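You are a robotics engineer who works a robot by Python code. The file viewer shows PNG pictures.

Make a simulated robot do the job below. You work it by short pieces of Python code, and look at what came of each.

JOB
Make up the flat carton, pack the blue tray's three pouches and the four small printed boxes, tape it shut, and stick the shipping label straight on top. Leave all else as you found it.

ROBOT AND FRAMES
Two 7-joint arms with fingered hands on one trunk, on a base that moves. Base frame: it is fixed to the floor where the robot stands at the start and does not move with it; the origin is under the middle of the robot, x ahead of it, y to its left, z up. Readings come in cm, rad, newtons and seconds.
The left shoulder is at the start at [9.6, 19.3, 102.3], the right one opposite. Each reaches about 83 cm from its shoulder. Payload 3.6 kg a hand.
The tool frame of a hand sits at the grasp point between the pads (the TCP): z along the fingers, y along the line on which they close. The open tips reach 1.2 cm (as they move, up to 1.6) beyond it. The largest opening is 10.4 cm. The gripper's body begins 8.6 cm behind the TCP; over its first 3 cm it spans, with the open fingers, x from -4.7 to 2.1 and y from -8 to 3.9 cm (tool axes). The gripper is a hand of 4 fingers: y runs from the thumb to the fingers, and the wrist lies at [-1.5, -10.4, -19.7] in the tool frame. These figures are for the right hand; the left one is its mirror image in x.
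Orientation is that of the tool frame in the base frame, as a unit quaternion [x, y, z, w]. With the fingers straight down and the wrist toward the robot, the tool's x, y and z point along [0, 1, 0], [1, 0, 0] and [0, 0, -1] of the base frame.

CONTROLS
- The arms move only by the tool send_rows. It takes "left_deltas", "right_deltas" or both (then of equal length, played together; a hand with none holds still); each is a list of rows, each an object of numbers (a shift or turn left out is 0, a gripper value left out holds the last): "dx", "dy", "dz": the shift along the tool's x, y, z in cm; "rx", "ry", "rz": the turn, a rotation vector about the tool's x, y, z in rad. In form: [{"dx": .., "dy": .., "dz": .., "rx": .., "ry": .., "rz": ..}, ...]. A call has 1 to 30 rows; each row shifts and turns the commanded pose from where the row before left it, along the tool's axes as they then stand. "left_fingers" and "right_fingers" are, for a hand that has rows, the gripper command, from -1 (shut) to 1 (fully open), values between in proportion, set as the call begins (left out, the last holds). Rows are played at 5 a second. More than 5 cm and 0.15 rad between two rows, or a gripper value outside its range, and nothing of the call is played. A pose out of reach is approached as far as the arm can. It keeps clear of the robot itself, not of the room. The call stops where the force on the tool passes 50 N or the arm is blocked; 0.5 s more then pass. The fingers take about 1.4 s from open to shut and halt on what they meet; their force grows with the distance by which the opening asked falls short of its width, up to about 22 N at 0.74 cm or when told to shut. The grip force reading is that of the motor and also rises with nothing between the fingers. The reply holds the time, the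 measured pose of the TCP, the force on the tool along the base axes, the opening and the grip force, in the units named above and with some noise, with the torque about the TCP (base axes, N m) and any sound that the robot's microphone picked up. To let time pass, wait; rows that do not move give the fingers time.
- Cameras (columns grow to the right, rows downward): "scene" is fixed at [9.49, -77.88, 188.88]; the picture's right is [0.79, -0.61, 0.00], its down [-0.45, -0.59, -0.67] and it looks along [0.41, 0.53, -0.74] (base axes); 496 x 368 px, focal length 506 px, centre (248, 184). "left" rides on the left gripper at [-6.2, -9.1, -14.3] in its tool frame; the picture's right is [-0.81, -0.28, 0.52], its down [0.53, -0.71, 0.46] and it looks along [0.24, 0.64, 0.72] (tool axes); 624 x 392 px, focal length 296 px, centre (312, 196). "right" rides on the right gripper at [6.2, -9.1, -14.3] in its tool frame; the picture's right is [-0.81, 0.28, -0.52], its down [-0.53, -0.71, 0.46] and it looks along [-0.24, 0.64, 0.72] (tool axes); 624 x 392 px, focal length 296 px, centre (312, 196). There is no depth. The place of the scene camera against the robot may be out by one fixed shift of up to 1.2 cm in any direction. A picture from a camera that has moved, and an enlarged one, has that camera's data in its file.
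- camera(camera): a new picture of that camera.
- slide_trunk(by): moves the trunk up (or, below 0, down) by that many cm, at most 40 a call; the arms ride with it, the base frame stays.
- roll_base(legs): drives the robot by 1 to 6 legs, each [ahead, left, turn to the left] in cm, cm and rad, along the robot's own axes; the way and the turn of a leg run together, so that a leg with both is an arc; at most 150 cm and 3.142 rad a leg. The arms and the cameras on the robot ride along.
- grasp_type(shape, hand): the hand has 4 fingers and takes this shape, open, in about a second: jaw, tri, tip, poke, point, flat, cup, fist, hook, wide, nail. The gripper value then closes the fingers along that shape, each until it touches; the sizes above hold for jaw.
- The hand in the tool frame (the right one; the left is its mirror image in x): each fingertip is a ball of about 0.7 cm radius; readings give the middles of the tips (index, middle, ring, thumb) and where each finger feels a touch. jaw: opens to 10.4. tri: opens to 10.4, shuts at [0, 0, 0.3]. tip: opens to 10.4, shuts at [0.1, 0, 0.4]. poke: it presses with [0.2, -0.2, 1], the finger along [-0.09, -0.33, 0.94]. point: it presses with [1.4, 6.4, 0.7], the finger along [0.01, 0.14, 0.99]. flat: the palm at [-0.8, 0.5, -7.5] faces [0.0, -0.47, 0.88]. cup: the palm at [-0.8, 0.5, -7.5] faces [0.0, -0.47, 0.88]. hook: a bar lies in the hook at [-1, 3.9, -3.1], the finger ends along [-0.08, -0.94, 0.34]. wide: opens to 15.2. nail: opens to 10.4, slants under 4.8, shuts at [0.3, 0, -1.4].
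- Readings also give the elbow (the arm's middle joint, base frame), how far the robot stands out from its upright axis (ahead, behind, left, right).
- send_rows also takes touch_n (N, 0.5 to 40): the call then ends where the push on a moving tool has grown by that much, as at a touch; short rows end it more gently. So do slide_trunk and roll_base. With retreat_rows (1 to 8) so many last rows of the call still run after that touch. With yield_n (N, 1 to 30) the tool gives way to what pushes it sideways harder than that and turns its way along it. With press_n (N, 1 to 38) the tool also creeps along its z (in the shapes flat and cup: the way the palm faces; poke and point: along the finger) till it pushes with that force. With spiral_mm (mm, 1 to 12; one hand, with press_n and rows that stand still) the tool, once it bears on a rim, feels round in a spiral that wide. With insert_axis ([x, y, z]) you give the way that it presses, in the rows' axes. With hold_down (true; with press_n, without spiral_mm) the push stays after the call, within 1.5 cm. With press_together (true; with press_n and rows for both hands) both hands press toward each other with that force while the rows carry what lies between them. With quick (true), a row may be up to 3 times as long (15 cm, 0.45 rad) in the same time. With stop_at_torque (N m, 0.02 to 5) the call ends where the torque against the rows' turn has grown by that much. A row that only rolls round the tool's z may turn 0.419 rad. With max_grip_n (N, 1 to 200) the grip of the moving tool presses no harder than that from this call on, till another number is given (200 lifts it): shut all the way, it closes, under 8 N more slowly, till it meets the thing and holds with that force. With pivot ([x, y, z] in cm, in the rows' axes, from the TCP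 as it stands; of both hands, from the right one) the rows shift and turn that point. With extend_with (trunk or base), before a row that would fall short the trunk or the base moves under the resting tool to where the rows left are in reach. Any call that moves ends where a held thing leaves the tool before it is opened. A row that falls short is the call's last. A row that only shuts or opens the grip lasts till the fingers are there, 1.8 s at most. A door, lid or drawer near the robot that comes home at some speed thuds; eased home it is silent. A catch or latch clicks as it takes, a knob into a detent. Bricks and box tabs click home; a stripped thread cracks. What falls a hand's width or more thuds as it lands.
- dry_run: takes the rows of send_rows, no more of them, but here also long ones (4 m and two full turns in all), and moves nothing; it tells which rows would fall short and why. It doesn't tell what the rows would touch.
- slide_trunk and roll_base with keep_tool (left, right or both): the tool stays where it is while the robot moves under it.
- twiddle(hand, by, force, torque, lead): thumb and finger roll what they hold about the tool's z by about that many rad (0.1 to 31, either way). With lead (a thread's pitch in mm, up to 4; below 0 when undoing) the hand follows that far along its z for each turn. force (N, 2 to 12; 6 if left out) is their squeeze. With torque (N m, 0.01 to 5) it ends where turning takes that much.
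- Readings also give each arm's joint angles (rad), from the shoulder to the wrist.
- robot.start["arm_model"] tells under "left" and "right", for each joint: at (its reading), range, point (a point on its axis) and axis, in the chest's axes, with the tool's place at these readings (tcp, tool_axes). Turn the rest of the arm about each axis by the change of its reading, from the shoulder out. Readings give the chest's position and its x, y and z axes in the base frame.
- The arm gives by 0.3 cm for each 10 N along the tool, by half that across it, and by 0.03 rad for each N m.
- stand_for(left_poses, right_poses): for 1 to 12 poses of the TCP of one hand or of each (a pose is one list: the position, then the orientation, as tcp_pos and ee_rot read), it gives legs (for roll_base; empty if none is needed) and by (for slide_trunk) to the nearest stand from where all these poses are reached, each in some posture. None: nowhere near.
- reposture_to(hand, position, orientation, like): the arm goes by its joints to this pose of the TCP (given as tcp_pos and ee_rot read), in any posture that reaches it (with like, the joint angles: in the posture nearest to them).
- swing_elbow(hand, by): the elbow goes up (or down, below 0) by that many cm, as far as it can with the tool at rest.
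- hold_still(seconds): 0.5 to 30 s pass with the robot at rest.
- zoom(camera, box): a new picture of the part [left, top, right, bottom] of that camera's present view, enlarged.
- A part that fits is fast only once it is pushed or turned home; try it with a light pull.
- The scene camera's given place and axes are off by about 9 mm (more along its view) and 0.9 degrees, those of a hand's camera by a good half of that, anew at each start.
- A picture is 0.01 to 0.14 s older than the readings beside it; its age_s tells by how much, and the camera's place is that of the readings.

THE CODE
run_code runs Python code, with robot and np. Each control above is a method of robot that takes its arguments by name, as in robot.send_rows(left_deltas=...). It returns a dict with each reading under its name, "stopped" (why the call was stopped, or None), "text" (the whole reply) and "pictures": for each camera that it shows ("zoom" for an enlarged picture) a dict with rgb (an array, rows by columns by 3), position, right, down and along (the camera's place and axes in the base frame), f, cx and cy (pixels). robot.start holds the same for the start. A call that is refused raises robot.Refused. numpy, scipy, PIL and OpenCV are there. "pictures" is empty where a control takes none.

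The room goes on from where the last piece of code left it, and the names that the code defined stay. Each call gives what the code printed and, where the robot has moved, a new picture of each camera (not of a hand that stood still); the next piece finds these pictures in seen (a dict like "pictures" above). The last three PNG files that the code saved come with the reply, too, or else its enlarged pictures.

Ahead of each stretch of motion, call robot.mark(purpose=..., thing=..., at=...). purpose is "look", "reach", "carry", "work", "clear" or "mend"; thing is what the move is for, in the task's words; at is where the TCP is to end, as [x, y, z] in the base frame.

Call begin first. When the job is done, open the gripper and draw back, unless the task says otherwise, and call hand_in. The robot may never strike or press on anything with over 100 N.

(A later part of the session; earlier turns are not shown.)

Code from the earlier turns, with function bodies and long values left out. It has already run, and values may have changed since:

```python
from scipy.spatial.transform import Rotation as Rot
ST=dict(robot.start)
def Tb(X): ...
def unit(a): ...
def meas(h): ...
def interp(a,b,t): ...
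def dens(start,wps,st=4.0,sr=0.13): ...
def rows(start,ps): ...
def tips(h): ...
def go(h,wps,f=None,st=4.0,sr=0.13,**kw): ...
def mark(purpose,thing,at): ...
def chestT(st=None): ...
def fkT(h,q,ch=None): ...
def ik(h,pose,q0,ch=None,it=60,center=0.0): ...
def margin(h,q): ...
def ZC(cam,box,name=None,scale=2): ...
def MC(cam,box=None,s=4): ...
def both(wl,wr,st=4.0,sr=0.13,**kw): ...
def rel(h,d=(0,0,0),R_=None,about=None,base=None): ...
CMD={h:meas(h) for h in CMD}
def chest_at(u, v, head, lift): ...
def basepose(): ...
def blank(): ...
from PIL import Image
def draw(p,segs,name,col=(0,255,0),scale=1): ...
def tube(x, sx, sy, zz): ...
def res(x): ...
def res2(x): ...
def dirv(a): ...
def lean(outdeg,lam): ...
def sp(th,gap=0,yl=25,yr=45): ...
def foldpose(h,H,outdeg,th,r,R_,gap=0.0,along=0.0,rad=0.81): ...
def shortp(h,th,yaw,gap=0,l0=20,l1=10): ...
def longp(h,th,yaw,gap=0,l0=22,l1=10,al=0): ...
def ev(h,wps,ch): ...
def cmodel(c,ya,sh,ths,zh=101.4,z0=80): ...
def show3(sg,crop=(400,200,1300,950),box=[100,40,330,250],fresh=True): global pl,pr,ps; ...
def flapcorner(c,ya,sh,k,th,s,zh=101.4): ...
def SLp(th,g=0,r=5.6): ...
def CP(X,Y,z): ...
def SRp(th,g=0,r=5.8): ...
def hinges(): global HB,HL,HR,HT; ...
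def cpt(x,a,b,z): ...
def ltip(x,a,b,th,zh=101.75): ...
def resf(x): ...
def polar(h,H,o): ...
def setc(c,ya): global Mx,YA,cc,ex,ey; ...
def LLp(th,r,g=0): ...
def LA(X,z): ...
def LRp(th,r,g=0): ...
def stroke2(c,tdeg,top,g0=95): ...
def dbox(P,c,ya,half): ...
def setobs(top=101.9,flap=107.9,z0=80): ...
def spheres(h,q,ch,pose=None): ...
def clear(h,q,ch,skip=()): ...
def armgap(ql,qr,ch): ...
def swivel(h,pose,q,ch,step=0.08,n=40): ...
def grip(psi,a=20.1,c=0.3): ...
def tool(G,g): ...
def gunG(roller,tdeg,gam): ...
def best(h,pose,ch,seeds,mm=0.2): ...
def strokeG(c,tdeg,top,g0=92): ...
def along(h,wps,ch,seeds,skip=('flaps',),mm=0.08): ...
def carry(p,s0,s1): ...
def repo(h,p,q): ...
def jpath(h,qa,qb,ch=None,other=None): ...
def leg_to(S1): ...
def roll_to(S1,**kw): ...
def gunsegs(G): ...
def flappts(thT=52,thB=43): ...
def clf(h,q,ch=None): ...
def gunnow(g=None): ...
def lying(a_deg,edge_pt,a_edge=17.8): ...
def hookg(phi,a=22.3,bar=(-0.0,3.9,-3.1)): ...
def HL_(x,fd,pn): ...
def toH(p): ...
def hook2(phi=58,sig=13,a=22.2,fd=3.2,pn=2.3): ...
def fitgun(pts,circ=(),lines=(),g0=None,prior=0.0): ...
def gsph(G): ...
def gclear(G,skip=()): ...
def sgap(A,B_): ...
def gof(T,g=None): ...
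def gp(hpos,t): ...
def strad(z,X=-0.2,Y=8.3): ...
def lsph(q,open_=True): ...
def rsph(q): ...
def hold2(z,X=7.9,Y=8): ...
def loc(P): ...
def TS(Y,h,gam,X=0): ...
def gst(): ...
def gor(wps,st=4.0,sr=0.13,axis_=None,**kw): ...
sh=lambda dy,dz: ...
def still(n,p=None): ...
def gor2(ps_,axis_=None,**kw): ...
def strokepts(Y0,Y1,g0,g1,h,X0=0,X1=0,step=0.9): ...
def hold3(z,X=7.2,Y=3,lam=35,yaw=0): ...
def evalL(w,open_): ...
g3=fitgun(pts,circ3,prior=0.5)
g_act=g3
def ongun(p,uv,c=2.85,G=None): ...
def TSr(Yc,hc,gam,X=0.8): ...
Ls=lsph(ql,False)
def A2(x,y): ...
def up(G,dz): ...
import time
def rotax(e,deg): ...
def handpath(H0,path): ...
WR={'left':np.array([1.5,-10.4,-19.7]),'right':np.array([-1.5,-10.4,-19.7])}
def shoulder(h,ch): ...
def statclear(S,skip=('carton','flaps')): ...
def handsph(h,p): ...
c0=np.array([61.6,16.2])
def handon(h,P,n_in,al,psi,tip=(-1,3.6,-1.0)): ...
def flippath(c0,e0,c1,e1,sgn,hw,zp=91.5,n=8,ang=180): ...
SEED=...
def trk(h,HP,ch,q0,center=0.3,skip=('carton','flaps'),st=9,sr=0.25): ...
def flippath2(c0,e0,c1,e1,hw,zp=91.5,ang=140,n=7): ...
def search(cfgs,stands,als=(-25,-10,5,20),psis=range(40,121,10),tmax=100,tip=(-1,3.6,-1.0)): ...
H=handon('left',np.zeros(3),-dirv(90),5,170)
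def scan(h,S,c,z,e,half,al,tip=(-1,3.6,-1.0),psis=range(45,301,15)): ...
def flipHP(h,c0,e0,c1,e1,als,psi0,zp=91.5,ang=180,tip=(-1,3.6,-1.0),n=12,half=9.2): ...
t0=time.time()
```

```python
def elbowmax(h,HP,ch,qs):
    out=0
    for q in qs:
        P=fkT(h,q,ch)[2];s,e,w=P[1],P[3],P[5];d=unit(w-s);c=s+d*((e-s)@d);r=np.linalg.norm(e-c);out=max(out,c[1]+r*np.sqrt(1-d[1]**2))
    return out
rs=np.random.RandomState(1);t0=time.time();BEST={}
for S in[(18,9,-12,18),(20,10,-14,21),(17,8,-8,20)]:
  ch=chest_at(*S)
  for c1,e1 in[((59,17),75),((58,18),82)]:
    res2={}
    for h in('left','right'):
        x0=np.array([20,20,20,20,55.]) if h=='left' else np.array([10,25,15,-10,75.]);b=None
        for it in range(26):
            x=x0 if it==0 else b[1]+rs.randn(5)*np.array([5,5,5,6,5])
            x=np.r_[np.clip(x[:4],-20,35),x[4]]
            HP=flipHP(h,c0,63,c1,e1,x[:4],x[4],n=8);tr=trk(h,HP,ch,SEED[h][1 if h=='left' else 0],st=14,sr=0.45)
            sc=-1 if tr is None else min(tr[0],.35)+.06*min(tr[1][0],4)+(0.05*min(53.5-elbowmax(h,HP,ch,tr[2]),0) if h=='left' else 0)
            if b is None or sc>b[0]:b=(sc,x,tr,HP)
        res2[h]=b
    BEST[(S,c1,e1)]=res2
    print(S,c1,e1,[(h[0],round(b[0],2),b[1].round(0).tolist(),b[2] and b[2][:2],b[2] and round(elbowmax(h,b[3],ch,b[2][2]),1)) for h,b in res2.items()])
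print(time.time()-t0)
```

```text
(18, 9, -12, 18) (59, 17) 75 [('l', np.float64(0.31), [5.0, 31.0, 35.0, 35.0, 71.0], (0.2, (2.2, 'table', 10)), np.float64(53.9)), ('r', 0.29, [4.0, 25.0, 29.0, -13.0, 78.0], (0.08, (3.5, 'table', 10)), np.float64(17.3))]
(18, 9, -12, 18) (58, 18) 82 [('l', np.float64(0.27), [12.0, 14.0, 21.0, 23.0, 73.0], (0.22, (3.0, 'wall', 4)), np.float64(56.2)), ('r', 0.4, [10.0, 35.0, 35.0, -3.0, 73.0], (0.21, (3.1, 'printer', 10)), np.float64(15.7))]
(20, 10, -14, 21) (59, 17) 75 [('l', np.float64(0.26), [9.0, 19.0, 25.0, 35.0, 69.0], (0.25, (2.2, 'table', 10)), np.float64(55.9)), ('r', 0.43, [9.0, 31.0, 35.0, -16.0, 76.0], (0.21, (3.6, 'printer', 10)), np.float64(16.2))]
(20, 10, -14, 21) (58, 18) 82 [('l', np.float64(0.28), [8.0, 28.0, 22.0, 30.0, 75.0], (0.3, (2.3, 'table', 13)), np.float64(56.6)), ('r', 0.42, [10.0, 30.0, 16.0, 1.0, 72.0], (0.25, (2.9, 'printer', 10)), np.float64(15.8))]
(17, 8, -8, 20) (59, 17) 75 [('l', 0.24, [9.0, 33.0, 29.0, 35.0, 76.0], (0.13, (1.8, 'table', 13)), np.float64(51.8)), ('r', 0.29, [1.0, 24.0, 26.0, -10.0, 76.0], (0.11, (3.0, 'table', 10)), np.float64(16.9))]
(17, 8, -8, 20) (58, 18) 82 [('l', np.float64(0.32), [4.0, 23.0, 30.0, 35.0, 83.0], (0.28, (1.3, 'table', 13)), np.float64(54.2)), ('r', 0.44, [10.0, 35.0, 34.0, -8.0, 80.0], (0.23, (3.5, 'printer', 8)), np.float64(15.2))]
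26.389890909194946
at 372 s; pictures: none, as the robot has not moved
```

```python
S1=(19,9,-12,20);ch1=chest_at(*S1);S0=tuple(basepose());print(S0)
for ad,ue in[(-150,67),(-140,68),(-130,69),(-120,70),(-135,72)]:
    Gp=lying(ad,(ue,-23),17.6);T=tool(Gp,g_act);o_=[]
    for s_ in [np.array([1.7,.5,-1,0.8,-1.8,1.6,1.0]),np.array([1.6,.3,-1.0,1.2,0.9,-1.5,-2.0]),np.array([1.6,.3,-1.0,1.2,0.9,-1.5,2.9])]:
        x=trk('right',[tool(up(Gp,20),g_act),T],ch1,s_,skip=())
        if x:o_.append((x[0],x[1][:2],x[2][-1].round(1).tolist()))
    print(ad,ue,o_)
Gp=lying(-135,(69,-23),17.6)
Hov=carry(tool(up(Gp,18),g_act),S1,S0)
W=[TS(17.5,-4,50,-0.3),TS(16,5,52,-3),Hov]
q=np.array(ST['right_joint angles']);a=CMD['right'];ch=chestT()
for p in dens(a,W,8,0.26):
    q,e,pts_=ik('right',p,q,ch,center=0.3);print(q.round(2),'e%.2f m%.2f'%(e,margin('right',q)),clear('right',q,ch)[:2],gclear(gof(p)),sgap(Ls,rsph(q)),pts_[3].round(0))
print(robot.dry_run(right_deltas=rows(CMD['right'],W))['text'].split('\n')[0]);blank()
```

```text
(np.float64(0.09494549290052332), np.float64(1.5373631169563933), np.float64(9.88647889756541))
-150 67 [(0.32, (5.2, 'table'), [1.6, 0.6, -1.6, 0.9, -1.3, 1.4, 1.3]), (0.26, (5.2, 'table'), [1.5, 0.6, -1.5, 0.9, 1.7, -1.5, -1.8])]
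-140 68 [(0.26, (5.4, 'table'), [1.6, 0.5, -1.7, 0.7, -1.3, 1.5, 1.1]), (0.21, (5.4, 'table'), [1.6, 0.5, -1.5, 0.7, 1.7, -1.6, -2.0])]
-130 69 [(0.21, (5.5, 'table'), [1.6, 0.3, -1.7, 0.4, -1.3, 1.6, 0.8]), (0.15, (5.5, 'table'), [1.6, 0.3, -1.5, 0.4, 1.6, -1.6, -2.3])]
-120 70 []
-135 72 []
[ 1.3  -0.11 -1.29  2.02 -0.77 -1.11  2.28] e0.00 m0.29 (11.1, 'label') (2.3, 'carton') 3.2 [32. -6. 96.]
[ 1.31 -0.16 -1.15  2.1  -0.63 -1.13  2.09] e0.00 m0.24 (12.1, 'label') (2.4, 'carton') 6.6 [32. -5. 97.]
[ 1.42 -0.18 -1.07  2.16 -0.48 -1.24  2.03] e0.00 m0.22 (13.0, 'label') (4.5, 'carton') 7.9 [ 34.  -4. 100.]
[ 1.39  0.12 -0.95  2.27 -0.14 -0.94  1.88] e0.00 m0.24 (8.4, 'label') (3.6, 'carton') 6.6 [ 36. -13.  99.]
[ 1.45  0.45 -0.9   2.26  0.25 -0.56  1.7 ] e0.00 m0.26 (12.5, 'label') (4.0, 'carton') 8.8 [ 37. -23. 101.]
[ 1.75  0.77 -1.2   2.14  0.65 -0.08  1.49] e0.00 m0.38 (15.8, 'carton') (4.6, 'carton') 11.3 [ 37. -32. 110.]
[ 2.23  0.88 -1.76  1.95  0.48  0.41  1.72] e0.00 m0.56 (15.3, 'carton') (5.3, 'carton') 13.1 [ 36. -34. 120.]
[ 2.24  0.87 -1.78  1.74  0.08  0.76  1.97] e0.00 m0.73 (14.7, 'carton') (5.9, 'carton') 14.1 [ 36. -34. 120.]
[ 2.17  0.83 -1.68  1.52 -0.18  1.09  2.03] e0.00 m0.80 (14.2, 'carton') (6.1, 'carton') 14.3 [ 37. -33. 119.]
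[ 2.13  0.77 -1.6   1.32 -0.38  1.4   1.98] e0.00 m0.61 (13.8, 'carton') (5.8, 'carton') 14.2 [ 38. -31. 118.]
[ 2.13  0.7  -1.6   1.15 -0.54  1.64  1.83] e0.00 m0.37 (13.5, 'carton') (4.7, 'carton') 14.3 [ 39. -29. 118.]
[ 2.16  0.65 -1.67  1.04 -0.7   1.78  1.63] e0.00 m0.22 (13.5, 'carton') (2.7, 'carton') 15.2 [ 39. -28. 119.]
[ 2.19  0.63 -1.76  1.01 -0.87  1.83  1.42] e0.00 m0.18 (14.0, 'carton') (-0.2, 'carton') 16.7 [ 39. -28. 119.]
[ 2.19  0.65 -1.82  1.06 -1.06  1.8   1.24] e0.00 m0.20 (14.8, 'label') (-3.2, 'carton') 18.8 [ 39. -28. 119.]
every row is in reach
at 372 s; pictures: scene, x.png
```

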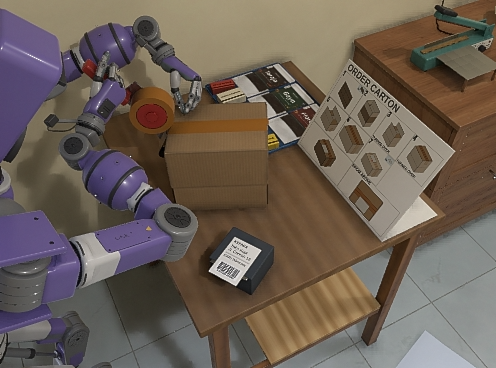

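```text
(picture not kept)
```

```python
for S in[(19,9,-12,15),(19,9,-12,8),(20,7,-12,15),(19,4,-8,15)]:
  ch1=chest_at(*S)
  for ad,ue,ae in[(-125,67.5,15.5),(-118,68.5,15.8),(-110,69.5,16.3)]:
    Gp=lying(ad,(ue,-23),ae);T=tool(Gp,g_act)
    x=trk('right',[tool(up(Gp,16),g_act),T],ch1,np.array([1.7,.5,-1.5,0.8,-1.4,1.6,1.0]),skip=())
    print(S,ad,x and (x[0],x[1][:2],x[2][-1].round(1).tolist()),gclear(Gp,('table',)),round(float(np.linalg.norm(T[0]+T[1]@WR['right']-shoulder('right',ch1))),1))
print([ (gunnow()[1].T@(np.array(t)-gunnow()[0])).round(1) for t in tips('right')])
```

```text
(19, 9, -12, 15) -125 (0.2, (6.5, 'table'), [1.8, 0.6, -1.8, 0.9, -1.3, 1.6, 0.9]) (1.4, 'printer') 56.3
(19, 9, -12, 15) -118 (0.17, (6.5, 'table'), [1.8, 0.5, -1.8, 0.8, -1.3, 1.6, 0.8]) (1.8, 'printer') 57.9
(19, 9, -12, 15) -110 (0.14, (6.3, 'table'), [1.8, 0.4, -1.8, 0.5, -1.4, 1.7, 0.6]) (2.1, 'printer') 59.5
(19, 9, -12, 8) -125 (0.1, (6.5, 'table'), [2.0, 0.7, -1.8, 1.2, -1.2, 1.7, 1.1]) (1.4, 'printer') 53.5
(19, 9, -12, 8) -118 (0.08, (6.4, 'table'), [2.1, 0.6, -1.8, 1.0, -1.3, 1.7, 0.9]) (1.8, 'printer') 55.2
(19, 9, -12, 8) -110 (0.05, (6.3, 'table'), [2.1, 0.5, -1.9, 0.9, -1.3, 1.7, 0.7]) (2.1, 'printer') 56.8
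(20, 7, -12, 15) -125 (0.22, (6.5, 'table'), [1.8, 0.6, -1.8, 1.1, -1.3, 1.6, 1.0]) (1.4, 'printer') 54.7
(20, 7, -12, 15) -118 (0.2, (6.5, 'table'), [1.8, 0.6, -1.8, 0.9, -1.3, 1.6, 0.9]) (1.8, 'printer') 56.4
(20, 7, -12, 15) -110 (0.17, (6.3, 'table'), [1.8, 0.4, -1.8, 0.7, -1.3, 1.6, 0.7]) (2.1, 'printer') 58.0
(19, 4, -8, 15) -125 (0.24, (6.5, 'table'), [1.8, 0.7, -1.7, 1.2, -1.3, 1.5, 1.1]) (1.4, 'printer') 53.4
(19, 4, -8, 15) -118 (0.21, (6.5, 'table'), [1.8, 0.6, -1.8, 1.0, -1.3, 1.6, 1.0]) (1.8, 'printer') 55.2
(19, 4, -8, 15) -110 (0.18, (6.3, 'table'), [1.8, 0.5, -1.8, 0.9, -1.3, 1.6, 0.8]) (2.1, 'printer') 56.9
[array([24.5,  3. ,  1.7]), array([22.9,  1.3, -0.1]), array([21.3,  1.2,  0.5]), array([27.4,  8.9,  0.4])]
at 372 s; pictures: none, as the robot has not moved
```

```python
S1=(20,8,-12,15);ch1=chest_at(*S1)
Gp=lying(-120,(69,-23),15.8)
Hov=carry(tool(up(Gp,26),g_act),S1,S0)
W=[TS(17.5,-3.5,50,-0.3),TS(15.5,6,52,-3),Hov]
q=np.array(ST['right_joint angles']);a=CMD['right'];ch=chestT();mm=9;gc=9
for p in dens(a,W,6,0.2)[1:]:
    q,e,pts_=ik('right',p,q,ch,center=0.3);mm=min(mm,margin('right',q));gc=min(gc,gclear(gof(p))[0])
print(q.round(2),e,mm,gc);print(robot.dry_run(right_deltas=rows(CMD['right'],W))['text'].split('\n')[0])
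# the ride: gun and left hand at both ends of the base move
print(gclear(gof(Hov)),gclear(up(Gp,26)))
Lup=rel('left',(0,0,9),base=meas('left'));print(carry(Lup,S0,S1)[0]);blank()
```

```text
[ 2.39  0.61 -1.95  1.03 -1.01  1.96  0.99] 0.00030490680702430667 0.0 2.3
every row is in reach
(4.1, 'carton') (9.7, 'card')
[ 80.9    8.6  112.43]
at 372 s; pictures: scene, x.png
```

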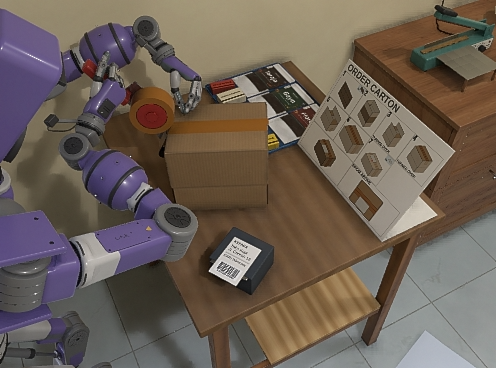

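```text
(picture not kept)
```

```python
Hv=interp(W[1],Hov,0.7)
def ride(p,t): return carry(p,S0,tuple(np.array(S0)*(1-t)+np.array(S1[:3])*t))
print([gclear(gof(ride(Hv,t))) for t in(0,.25,.5,.75,1)])
mark('carry','tape gun to the table edge, between tapings',tool(Gp,g_act)[0])
CMD['left']=meas('left')
r=both([rel('left',(0,0,3.5)),rel('left',(0,0,8)),rel('left',(-1,3,11))],[W[0],W[1],Hv],st=3.5,sr=0.12)
CMD['left']=(meas('left')[0],CMD['left'][1])
ps=MC('scene',[100,20,400,300]);Image.fromarray(ps['rgb']).crop((450,150,1550,1100)).save('a.png')
```

```text
[(12.4, 'carton'), (12.6, 'carton'), (12.0, 'card'), (9.5, 'card'), (8.4, 'card')]
t 377.9 stopped: None
  left p [ 55.5   27.83 112.76] err [ 0.11  0.03 -1.67] 1.7deg F [-0.76 -0.33  0.  ] M [ 0.02  0.01 -0.02] gap 0.01 grip 14.6 
      q [ 2.01  0.64 -1.    0.92  2.04 -1.59 -0.07] elbow [ 27.09  42.54 116.59]
  right p [ 51.42  -3.26 111.45] err [ 0.26 -0.04 -0.11] 0.6deg F [ 0.18  0.13 -4.  ] M [-0.29  0.41  0.01] gap 0.77 grip 22.2 
      q [ 2.09  0.58 -1.28  0.98 -0.62  1.91  1.89] elbow [ 40.23 -26.12 118.14]
  > right_touch: [[0.69, -0.34, -3.31], [-0.99, -1.01, -3.93], [-2.48, -0.83, -4.24], [3.12, 1.0, -6.31]]
  > left joints allow a turn about the tool's z of: [0.524, -1.745]
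  > right joints allow a turn about the tool's z of: [1.222, -0.175]
  > stops so far: 1
at 378 s; pictures: scene, right, left, a.png
```

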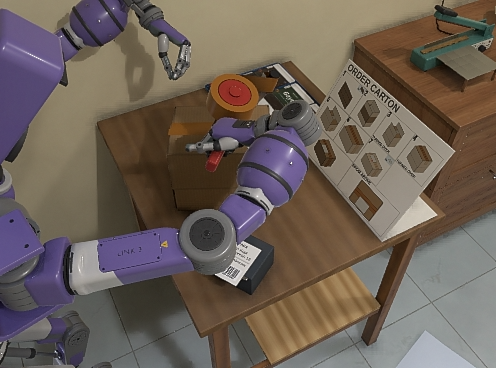

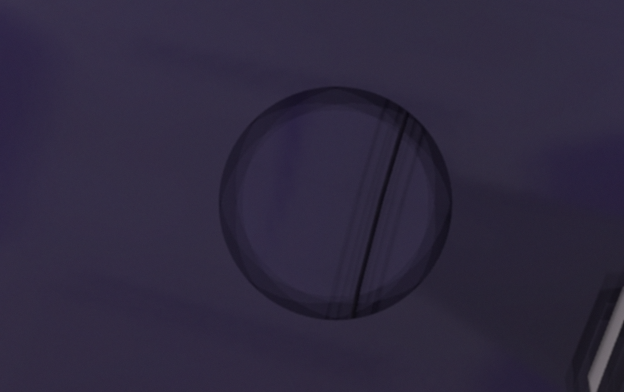

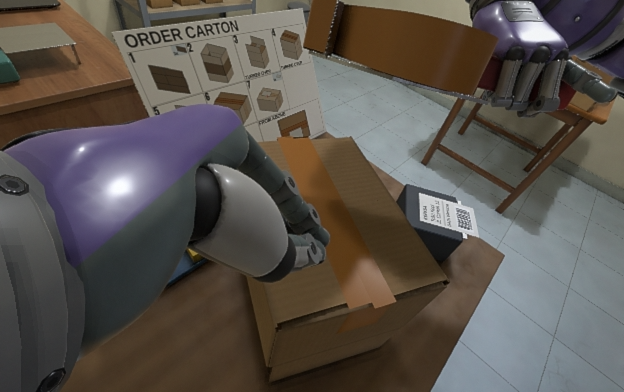

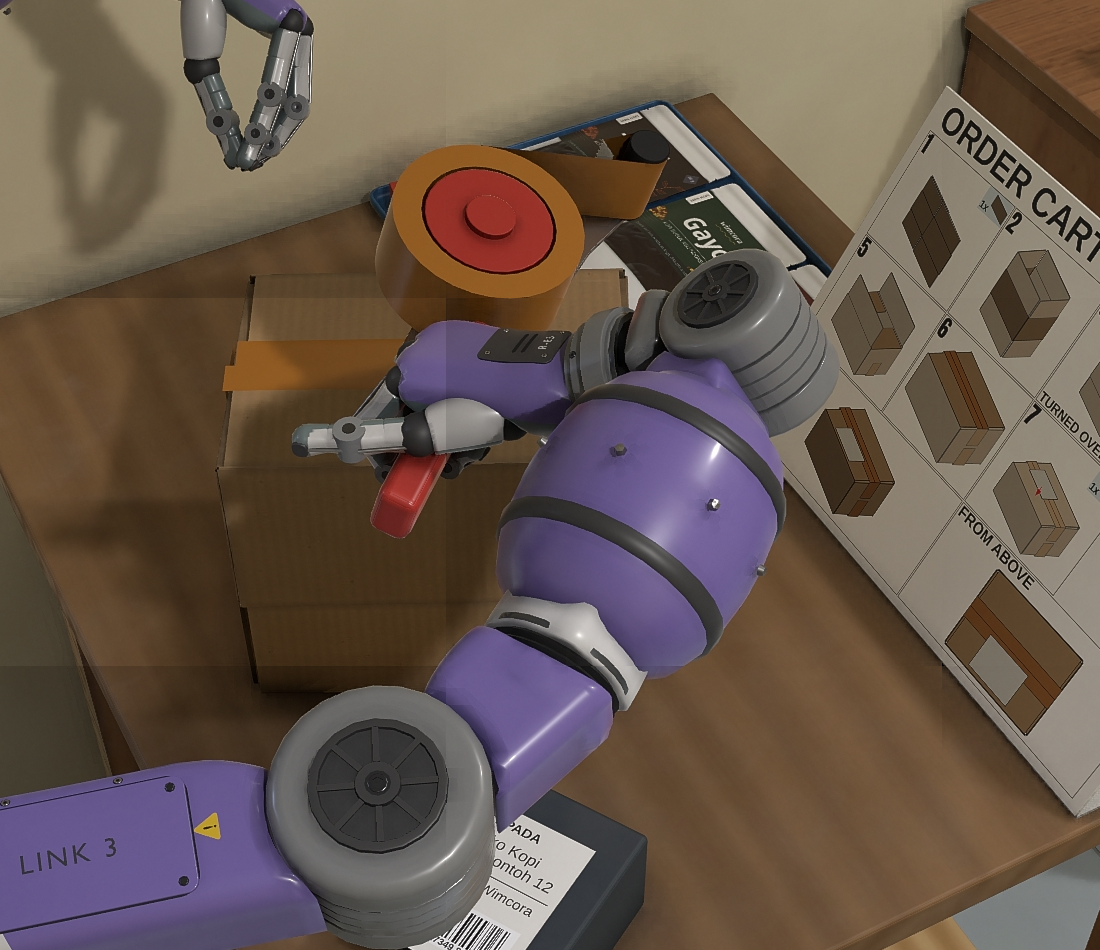

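```python
r=roll_to(S1[:3])
ps=MC('scene',[140,60,400,330]);Image.fromarray(ps['rgb']).crop((550,250,1650,1300)).save('a.png')
draw(ps,gunsegs(gunnow()),'a.png');Image.open('a.png').crop((550,250,1650,1300)).save('a.png')
```

```text
t 380.1 stopped: None
  left p [ 81.2   11.79 112.8 ] err [ 25.71 -16.05   0.04] 22.2deg F [-0.26  0.36 -0.2 ] M [0.   0.03 0.02] gap 0.01 grip 15.1 
      q [ 2.01  0.64 -1.    0.92  2.04 -1.59 -0.07] elbow [ 60.68  36.22 116.71]
  right p [ 65.76 -15.67 111.38] err [ 14.6  -12.45  -0.18] 22.2deg F [-1.04  0.13 -3.6 ] M [-0.14  0.42 -0.03] gap 0.77 grip 21.6 
      q [ 2.08  0.58 -1.28  0.97 -0.61  1.91  1.89] elbow [ 46.84 -32.68 118.1 ]
  > right_touch: [[0.72, -0.3, -3.39], [-1.03, -1.04, -3.92], [-2.6, -0.81, -4.3], [3.16, 0.97, -6.32]]
  > stops so far: 1
base [ 20.2   8.2 -12.2]
at 380 s; pictures: scene, right, left, a.png
```

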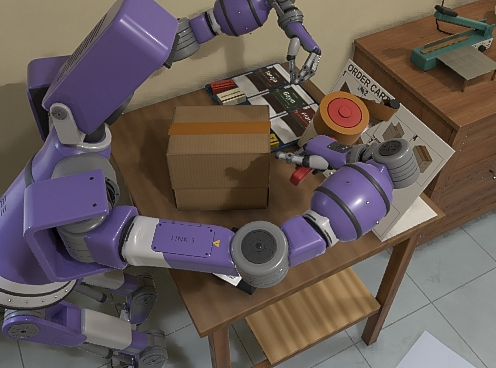

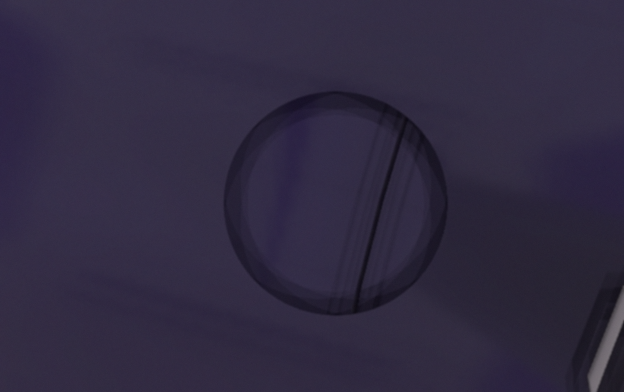

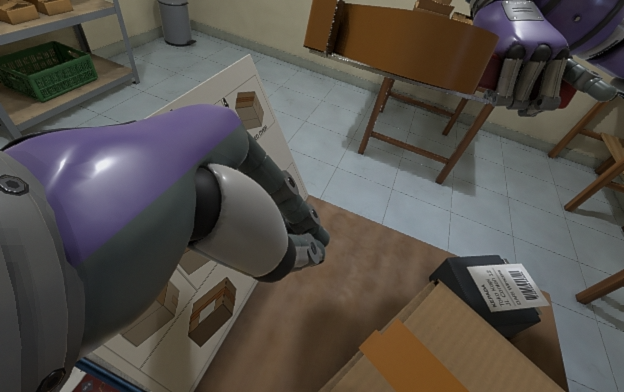

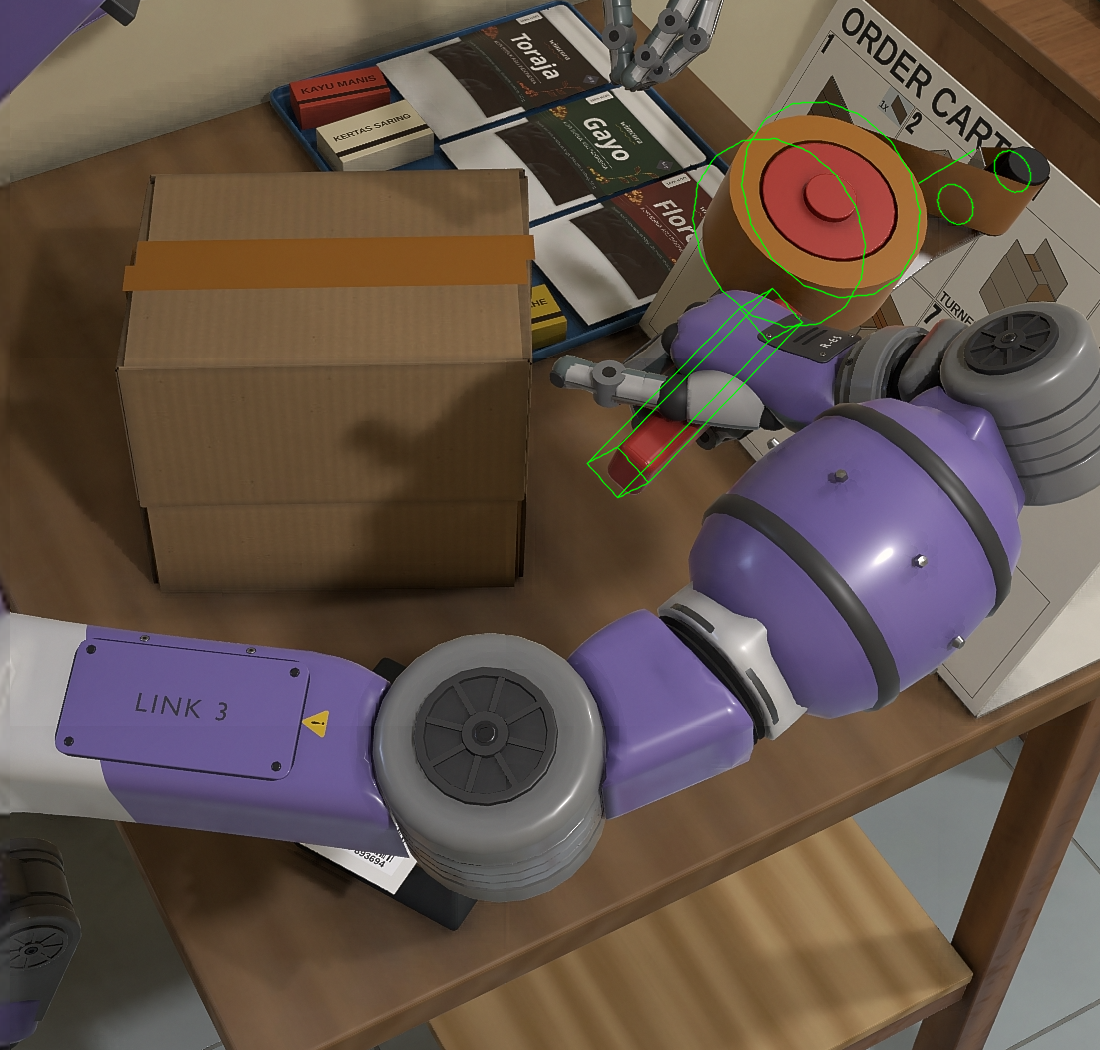

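```python
pz=ZC('scene',[280,80,410,196],'a.png');pl=MC('left',[280,0,624,130]);Image.fromarray(pl['rgb']).crop((1150,0,2496,520)).save('b.png')
```

```text
at 380 s; pictures: a.png, b.png
```

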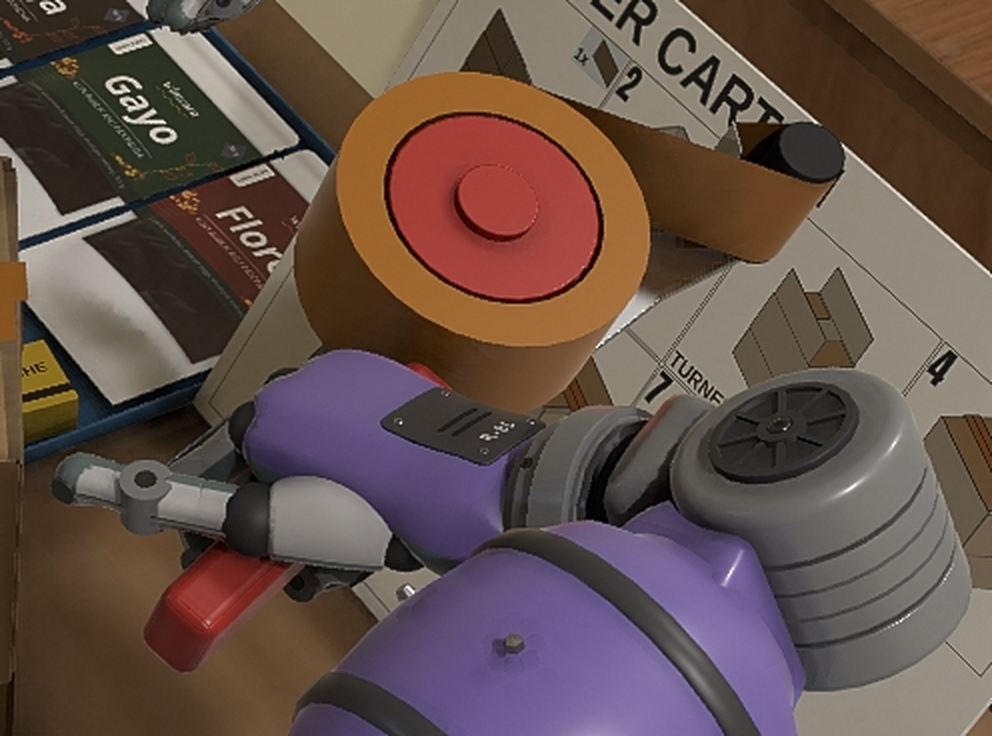

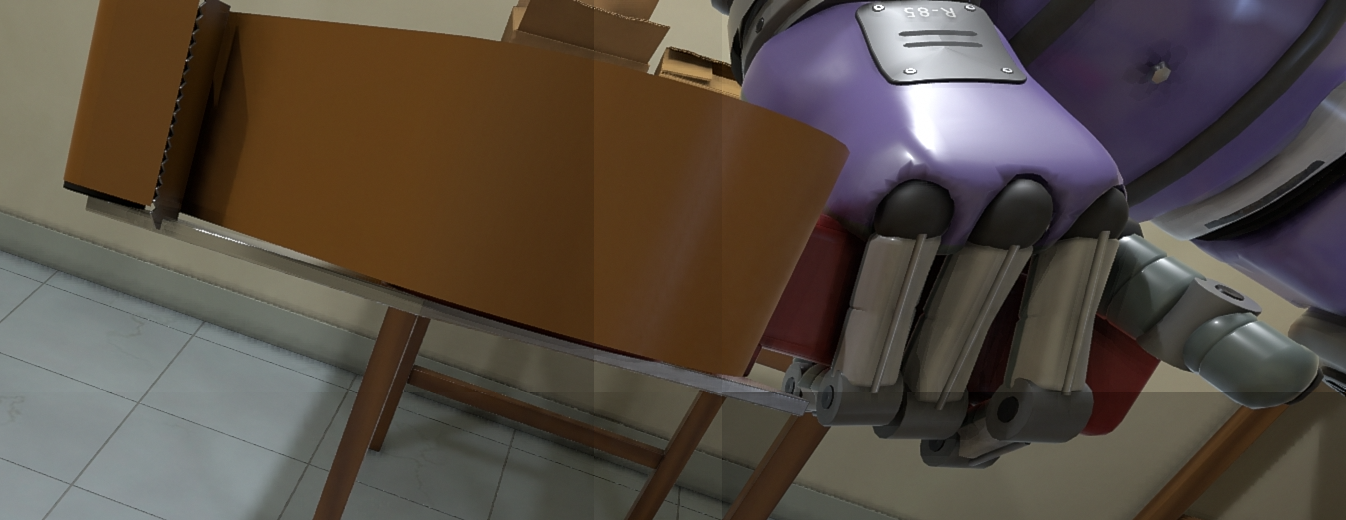

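```python
oL=np.array([1150,0])
pts=[(pz,(494,208),(10.5,5.95,-2.5)),(pz,(810,151),(0,0,-2.55)),(pz,(736,123),(1.1,2.35,-2.5)),(pz,(170,640),(29.4,3.6,0)),(pl,np.array((152,208))+oL,(1.1,2.35,2.5))]
circ=[(pz,[(337,180),(460,72),(650,238),(530,346),(400,295),(580,112)],(10.5,5.95,-2.45,5.4)),(pz,[(384,185),(475,113),(604,228),(520,303)],(10.5,5.95,-2.45,3.7)),
      (pz,[(295,265),(312,330),(560,393)],(10.5,5.95,2.45,5.4)),
      (pl,[np.array(x)+oL for x in[(300,16),(500,41),(700,87),(848,151)]],(10.5,5.95,-2.45,5.4)),(pl,[np.array(x)+oL for x in[(380,277),(560,333),(742,375)]],(10.5,5.95,2.45,5.4))]
g4=fitgun(pts,circ,prior=0.3);print(g4[0],Rot.from_matrix(g4[1]).as_euler('xyz',degrees=True))
g4=fitgun(pts,circ,g0=g4,prior=0.3);G=gunnow(g4);print(G[0],G[1]);draw(pz,gunsegs(G),'a.png')
print([(G[1].T@(np.array(t)-G[0])).round(1) for t in tips('right')])
g_act=g4;ch=chestT()
for ad,ue,ae in[(-125,68.5,15.3),(-118,69,15.8),(-110,70,16.3),(-100,70,16.8)]:
    Gp=lying(ad,(ue,-23),ae);T=tool(Gp,g_act);W=[tool(up(Gp,12),g_act),T]
    q=np.array(ST['right_joint angles']);mm=9;gc=99
    for p in dens(CMD['right'],W,6,0.2):
        q,e,pts_=ik('right',p,q,ch,center=0.3);mm=min(mm,margin('right',q));gc=min(gc,gclear(gof(p),('table',))[0])
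    print(ad,q.round(2),'e%.2f'%e,round(mm,2),gc,clear('right',q,ch),robot.dry_run(right_deltas=rows(CMD['right'],W))['text'].split('\n')[0])
```

```text
shift [-0.27 -0.3  -0.35] rot [15.6  0.5  1.6] res [ 0.16 -0.16  0.03 -0.12  0.12 -0.07  0.03 -0.25 -0.35  0.27  0.12  0.15  0.12  0.01  0.03  0.13  0.21  0.11  0.03  0.07  0.03  0.1   0.04  1.75
  0.01  0.04  0.17  0.08  0.1   0.28 -0.08 -0.09 -0.1 ]
[24.81  3.78  5.12] [-3.3  13.36  7.6 ]
shift [-0.   -0.01 -0.01] rot [ 0.  0. -0.] res [ 0.16 -0.16  0.03 -0.12  0.12 -0.07  0.04 -0.25 -0.35  0.27  0.12  0.15  0.12  0.01  0.04  0.13  0.22  0.11  0.03  0.07  0.02  0.1   0.04  1.75
  0.01  0.04  0.17  0.08  0.1   0.27 -0.   -0.   -0.  ]
[ 90.53 -12.26 116.94] [[-0.94 -0.35 -0.04]
 [-0.34  0.88  0.34]
 [-0.08  0.33 -0.94]]
[array([24.7,  3.3,  2. ]), array([22.9,  1.4,  0.3]), array([21.5,  1.3,  0.9]), array([27.8,  9.1, -0.7])]
-125 [ 1.73  0.26 -1.8   0.19 -1.19  1.92  0.53] e0.00 0.0 2.2 (6.4, 'table', 12) every row is in reach
-118 [ 1.76  0.34 -1.71  0.43 -1.3   1.91  0.58] e0.07 0.0 2.2 (6.6, 'table', 12) right hand would fall short: row 2 (row 2: the arm is stretched; short by 4.8 cm and 0.0 rad; the last pose is in reach with the trunk moved by -5.0 cm; with extend_with the robot looks for a place from which the rows are in reach)
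-110 [ 1.81  0.32 -1.86  0.49 -1.22  1.88  0.51] e0.14 0.0 2.3 (6.6, 'table', 12) right hand would fall short: row 1, 2 (row 1: joint 3, 6 at its end (1 is at the shoulder); short by 17.1 cm and 0.593 rad; the last pose is in reach with the trunk moved by -10.0 cm; with extend_with the robot looks for a place from which the rows are in reach)
-100 [ 1.82  0.25 -1.89  0.43 -1.3   1.89  0.35] e0.17 0.0 1.8 (6.5, 'table', 12) right hand would fall short: row 1, 2 (row 1: joint 6 at its end (1 is at the shoulder); short by 20.6 cm and 0.855 rad; the last pose is in reach with the trunk moved by -10.0 cm; with extend_with the robot looks for a place from which the rows are in reach)
at 380 s; pictures: scene, a.png
```

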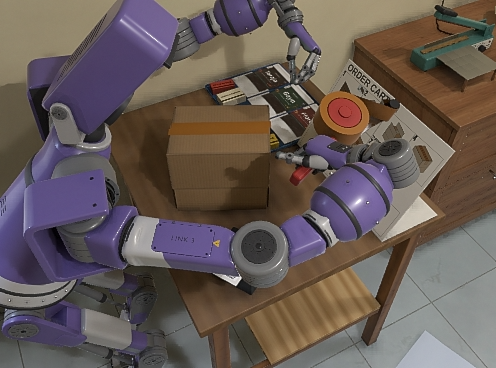

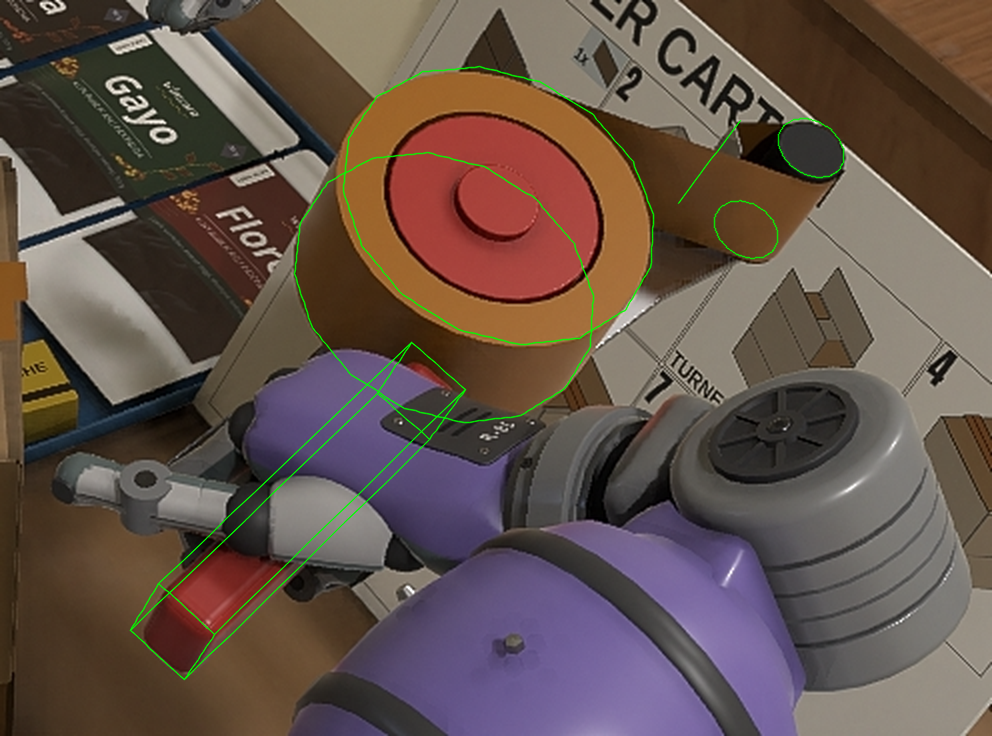

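```python
Gp=lying(-122,(69.8,-23),15.6);T=tool(Gp,g3);W=[tool(up(Gp,14),g3),tool(up(Gp,4.0),g3)]
q=np.array(ST['right_joint angles']);mm=9;gc=99
for p in dens(CMD['right'],W+[T],6,0.2):
    q,e,pts_=ik('right',p,q,ch,center=0.3);mm=min(mm,margin('right',q));gc=min(gc,gclear(gof(p),('table',))[0])
tx=robot.dry_run(right_deltas=rows(CMD['right'],W+[T]))['text'].split('\n')[0];print(q.round(2),e,mm,gc,tx)
if 'every row' in tx:
    r=go('right',W,st=3.5,sr=0.11)
    ps=MC('scene',[200,150,460,368]);draw(ps,gunsegs(gunnow()),'a.png');Image.open('a.png').crop((800,600,1800,1472)).save('a.png')
```

```text
[ 1.82  0.52 -1.76  0.8  -1.31  1.63  0.87] 0.00014594203692554404 0.045973409322039194 3.0 every row is in reach
t 383.5 stopped: None
  right p [ 66.17 -31.13  82.43] err [-0.07  0.25  0.2 ] 0.1deg F [ 0.08 -0.49 -4.7 ] M [-0.5   0.19 -0.03] gap 0.74 grip 22.2 
      q [ 1.9   0.56 -1.8   0.91 -1.26  1.66  0.92] elbow [ 46.7  -32.19 111.85]
  > right_touch: [[0.75, -0.45, -3.49], [-1.05, -1.04, -3.96], [-2.51, -0.87, -4.37], [3.13, 0.91, -6.2]]
  > right joints allow a turn about the tool's z of: [1.745, -4.189]
  > stops so far: 1
at 384 s; pictures: scene, right, a.png
```

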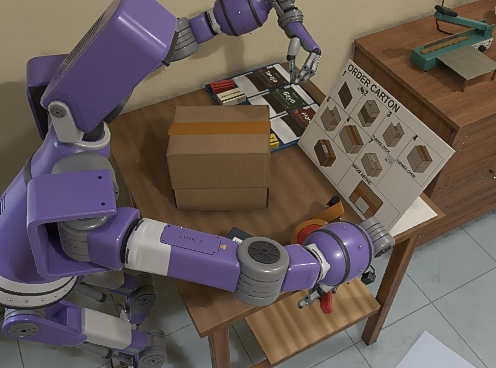

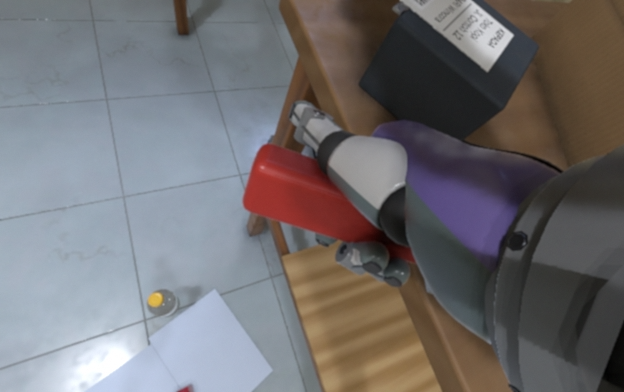

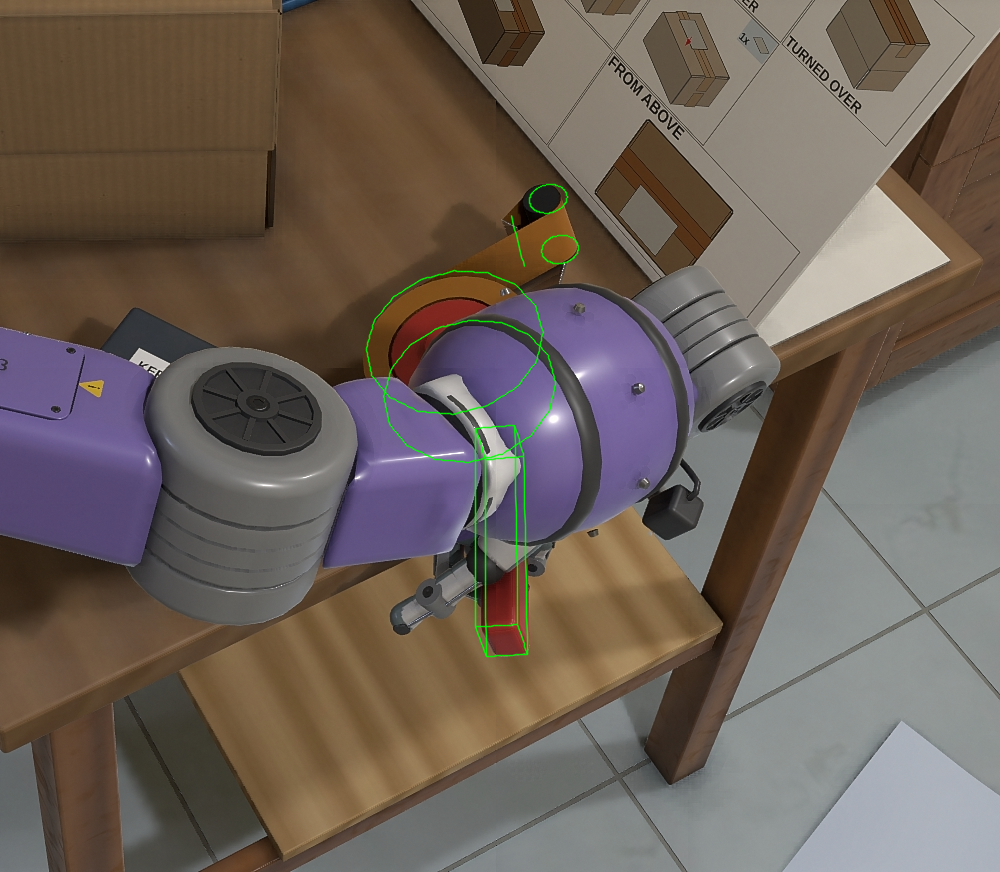

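```python
r=gor([tool(up(Gp,-0.4),g3)],st=0.6,touch_n=6.5)
print(r['stopped']);print(gunnow(g3)[0],Tb(ST['right_force']),Tb(ST['right_moment']))
ps=MC('scene',[250,170,420,330]);draw(ps,gunsegs(Gp)+[((50,-23,80),(100,-23,80))],'a.png');Image.open('a.png').crop((1000,680,1680,1320)).resize((1360,1280)).save('a.png')
```

```text
t 385.7 stopped: stopped in row 7 (right hand): the force on the tool changed by as much as was asked; the commanded pose now lies on the row's line, as far along as the tool got
  right p [ 65.98 -31.28  79.33] err [-0.26  0.1   1.5 ] 1.5deg F [-0.18 -0.74 -1.9 ] M [-0.07  0.13 -0.01] gap 0.75 grip 22.2 
      q [ 1.84  0.54 -1.79  0.83 -1.26  1.62  0.86] elbow [ 46.84 -31.35 110.45]
  > right_touch: [[0.68, -0.33, -3.49], [-1.02, -1.06, -3.98], [-2.45, -0.89, -4.38], [3.15, 0.97, -6.19]]
  > right joints allow a turn about the tool's z of: [1.745, -4.363]
  > stops so far: 1
  > stopped in row 7 (right hand): the force on the tool changed by as much as was asked; the commanded pose now lies on the row's line, as far along as the tool got
  > stops so far: 1
  > stopped in row 7 (right hand): the force on the tool changed by as much as was asked; the commanded pose now lies on the row's line, as far along as the tool got
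roller [-14.83 -30.95 -16.25] gam -10.8 F [-0.74 -0.2  -1.9 ] M [ 0.08  0.13 -0.01] | left F [-0.4  0.2  0. ]
stopped in row 7 (right hand): the force on the tool changed by as much as was asked; the commanded pose now lies on the row's line, as far along as the tool got
[ 80.9  -11.74  84.49] [-0.18 -0.74 -1.9 ] [-0.07  0.13 -0.01]
at 386 s; pictures: scene, right, a.png
```

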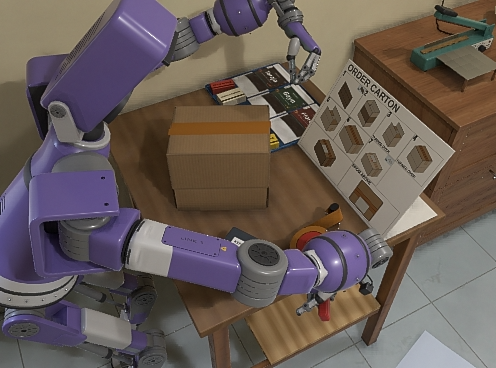

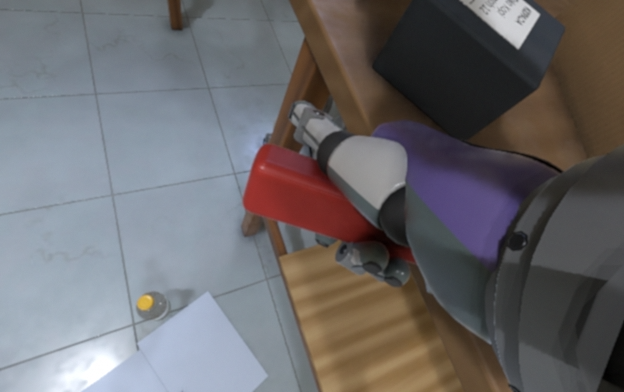

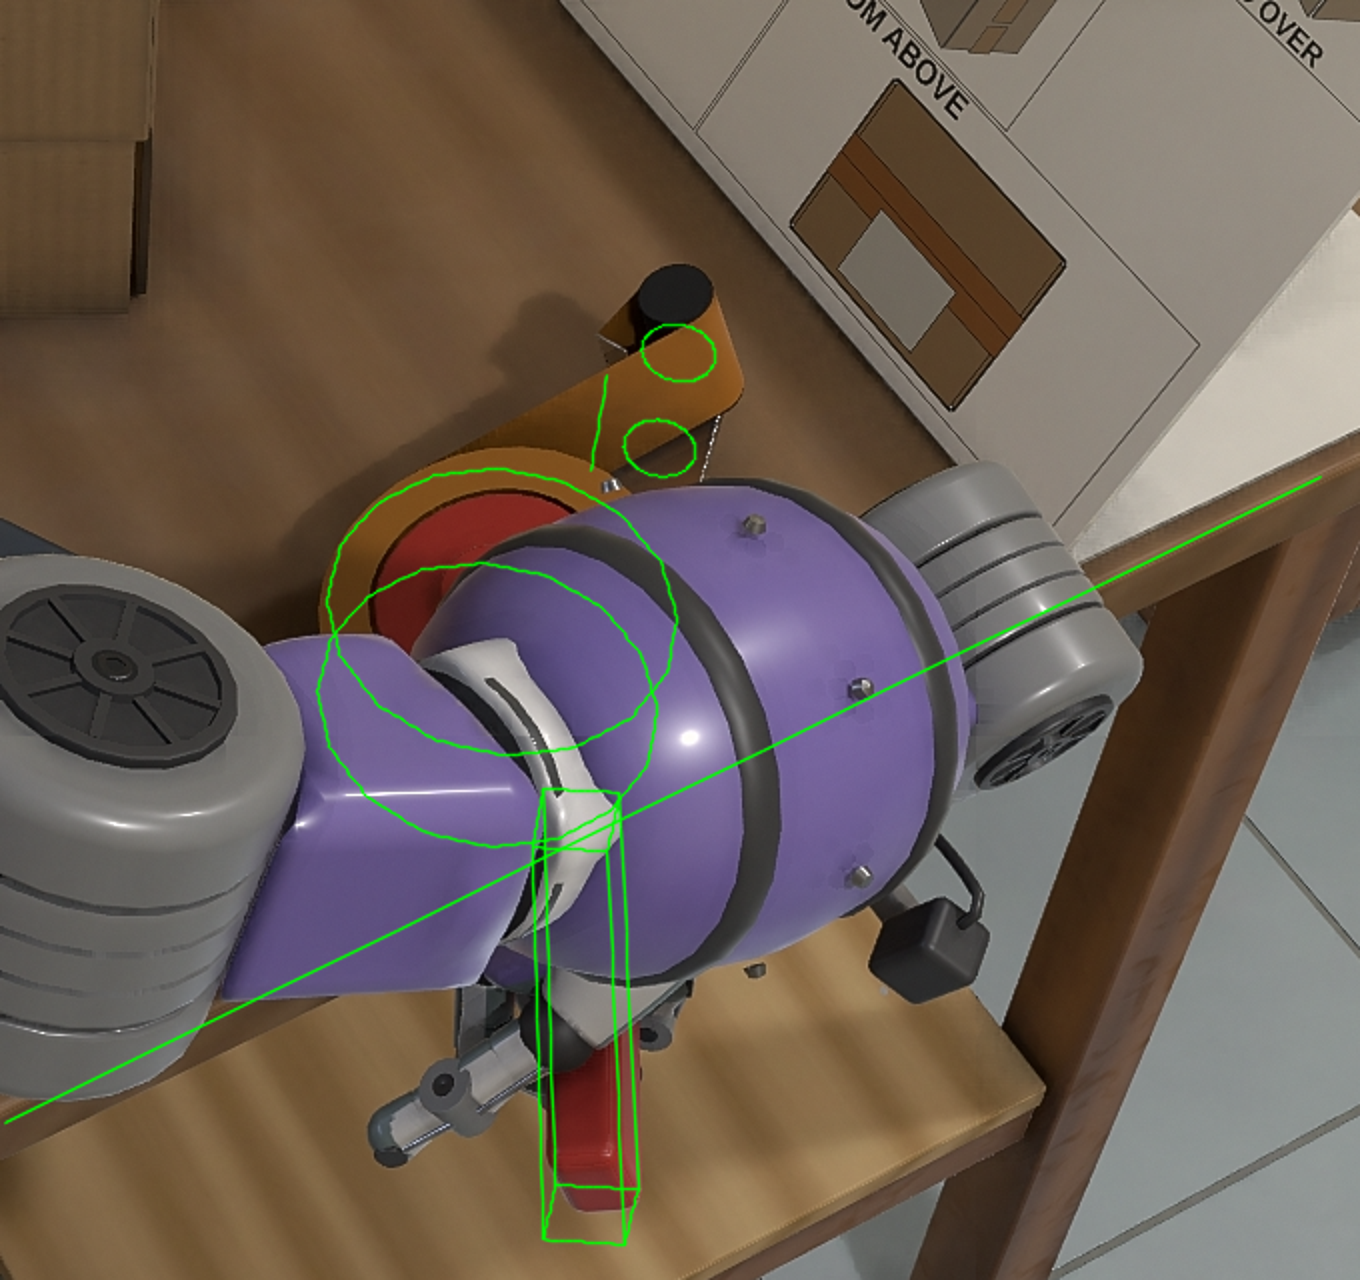

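```python
CMD['right']=(meas('right')[0],T[1])
w=(T[0]+np.array([0,0.3,-0.1]),T[1])
r=go('right',[w],f=-1,st=0.3,max_grip_n=4)
print(Tb(ST['right_force']),Tb(ST['right_moment']))
ps=MC('scene',[250,170,420,330]);draw(ps,gunsegs(Gp)+[((50,-22.1,80),(100,-22.1,80))],'a.png');Image.open('a.png').crop((1000,680,1680,1320)).resize((1360,1280)).save('a.png')
```

```text
t 386.9 stopped: None
  right p [ 66.29 -31.1   78.64] err [ 0.06 -0.02  0.51] 2.6deg F [-0.5  -3.03  5.7 ] M [1.05 0.14 0.08] gap 0.82 grip 4.6 
      q [ 1.82  0.5  -1.78  0.74 -1.25  1.63  0.81] elbow [ 47.44 -30.12 109.61]
  > right_touch: [[0.7, -0.28, -3.36], [-1.07, -0.96, -3.78], [-2.54, -0.67, -4.21], [3.1, 1.02, -6.19]]
  > right joints allow a turn about the tool's z of: [1.745, -4.363]
  > stops so far: 1
[-0.5  -3.03  5.7 ] [1.05 0.14 0.08]
at 387 s; pictures: scene, right, a.png
```

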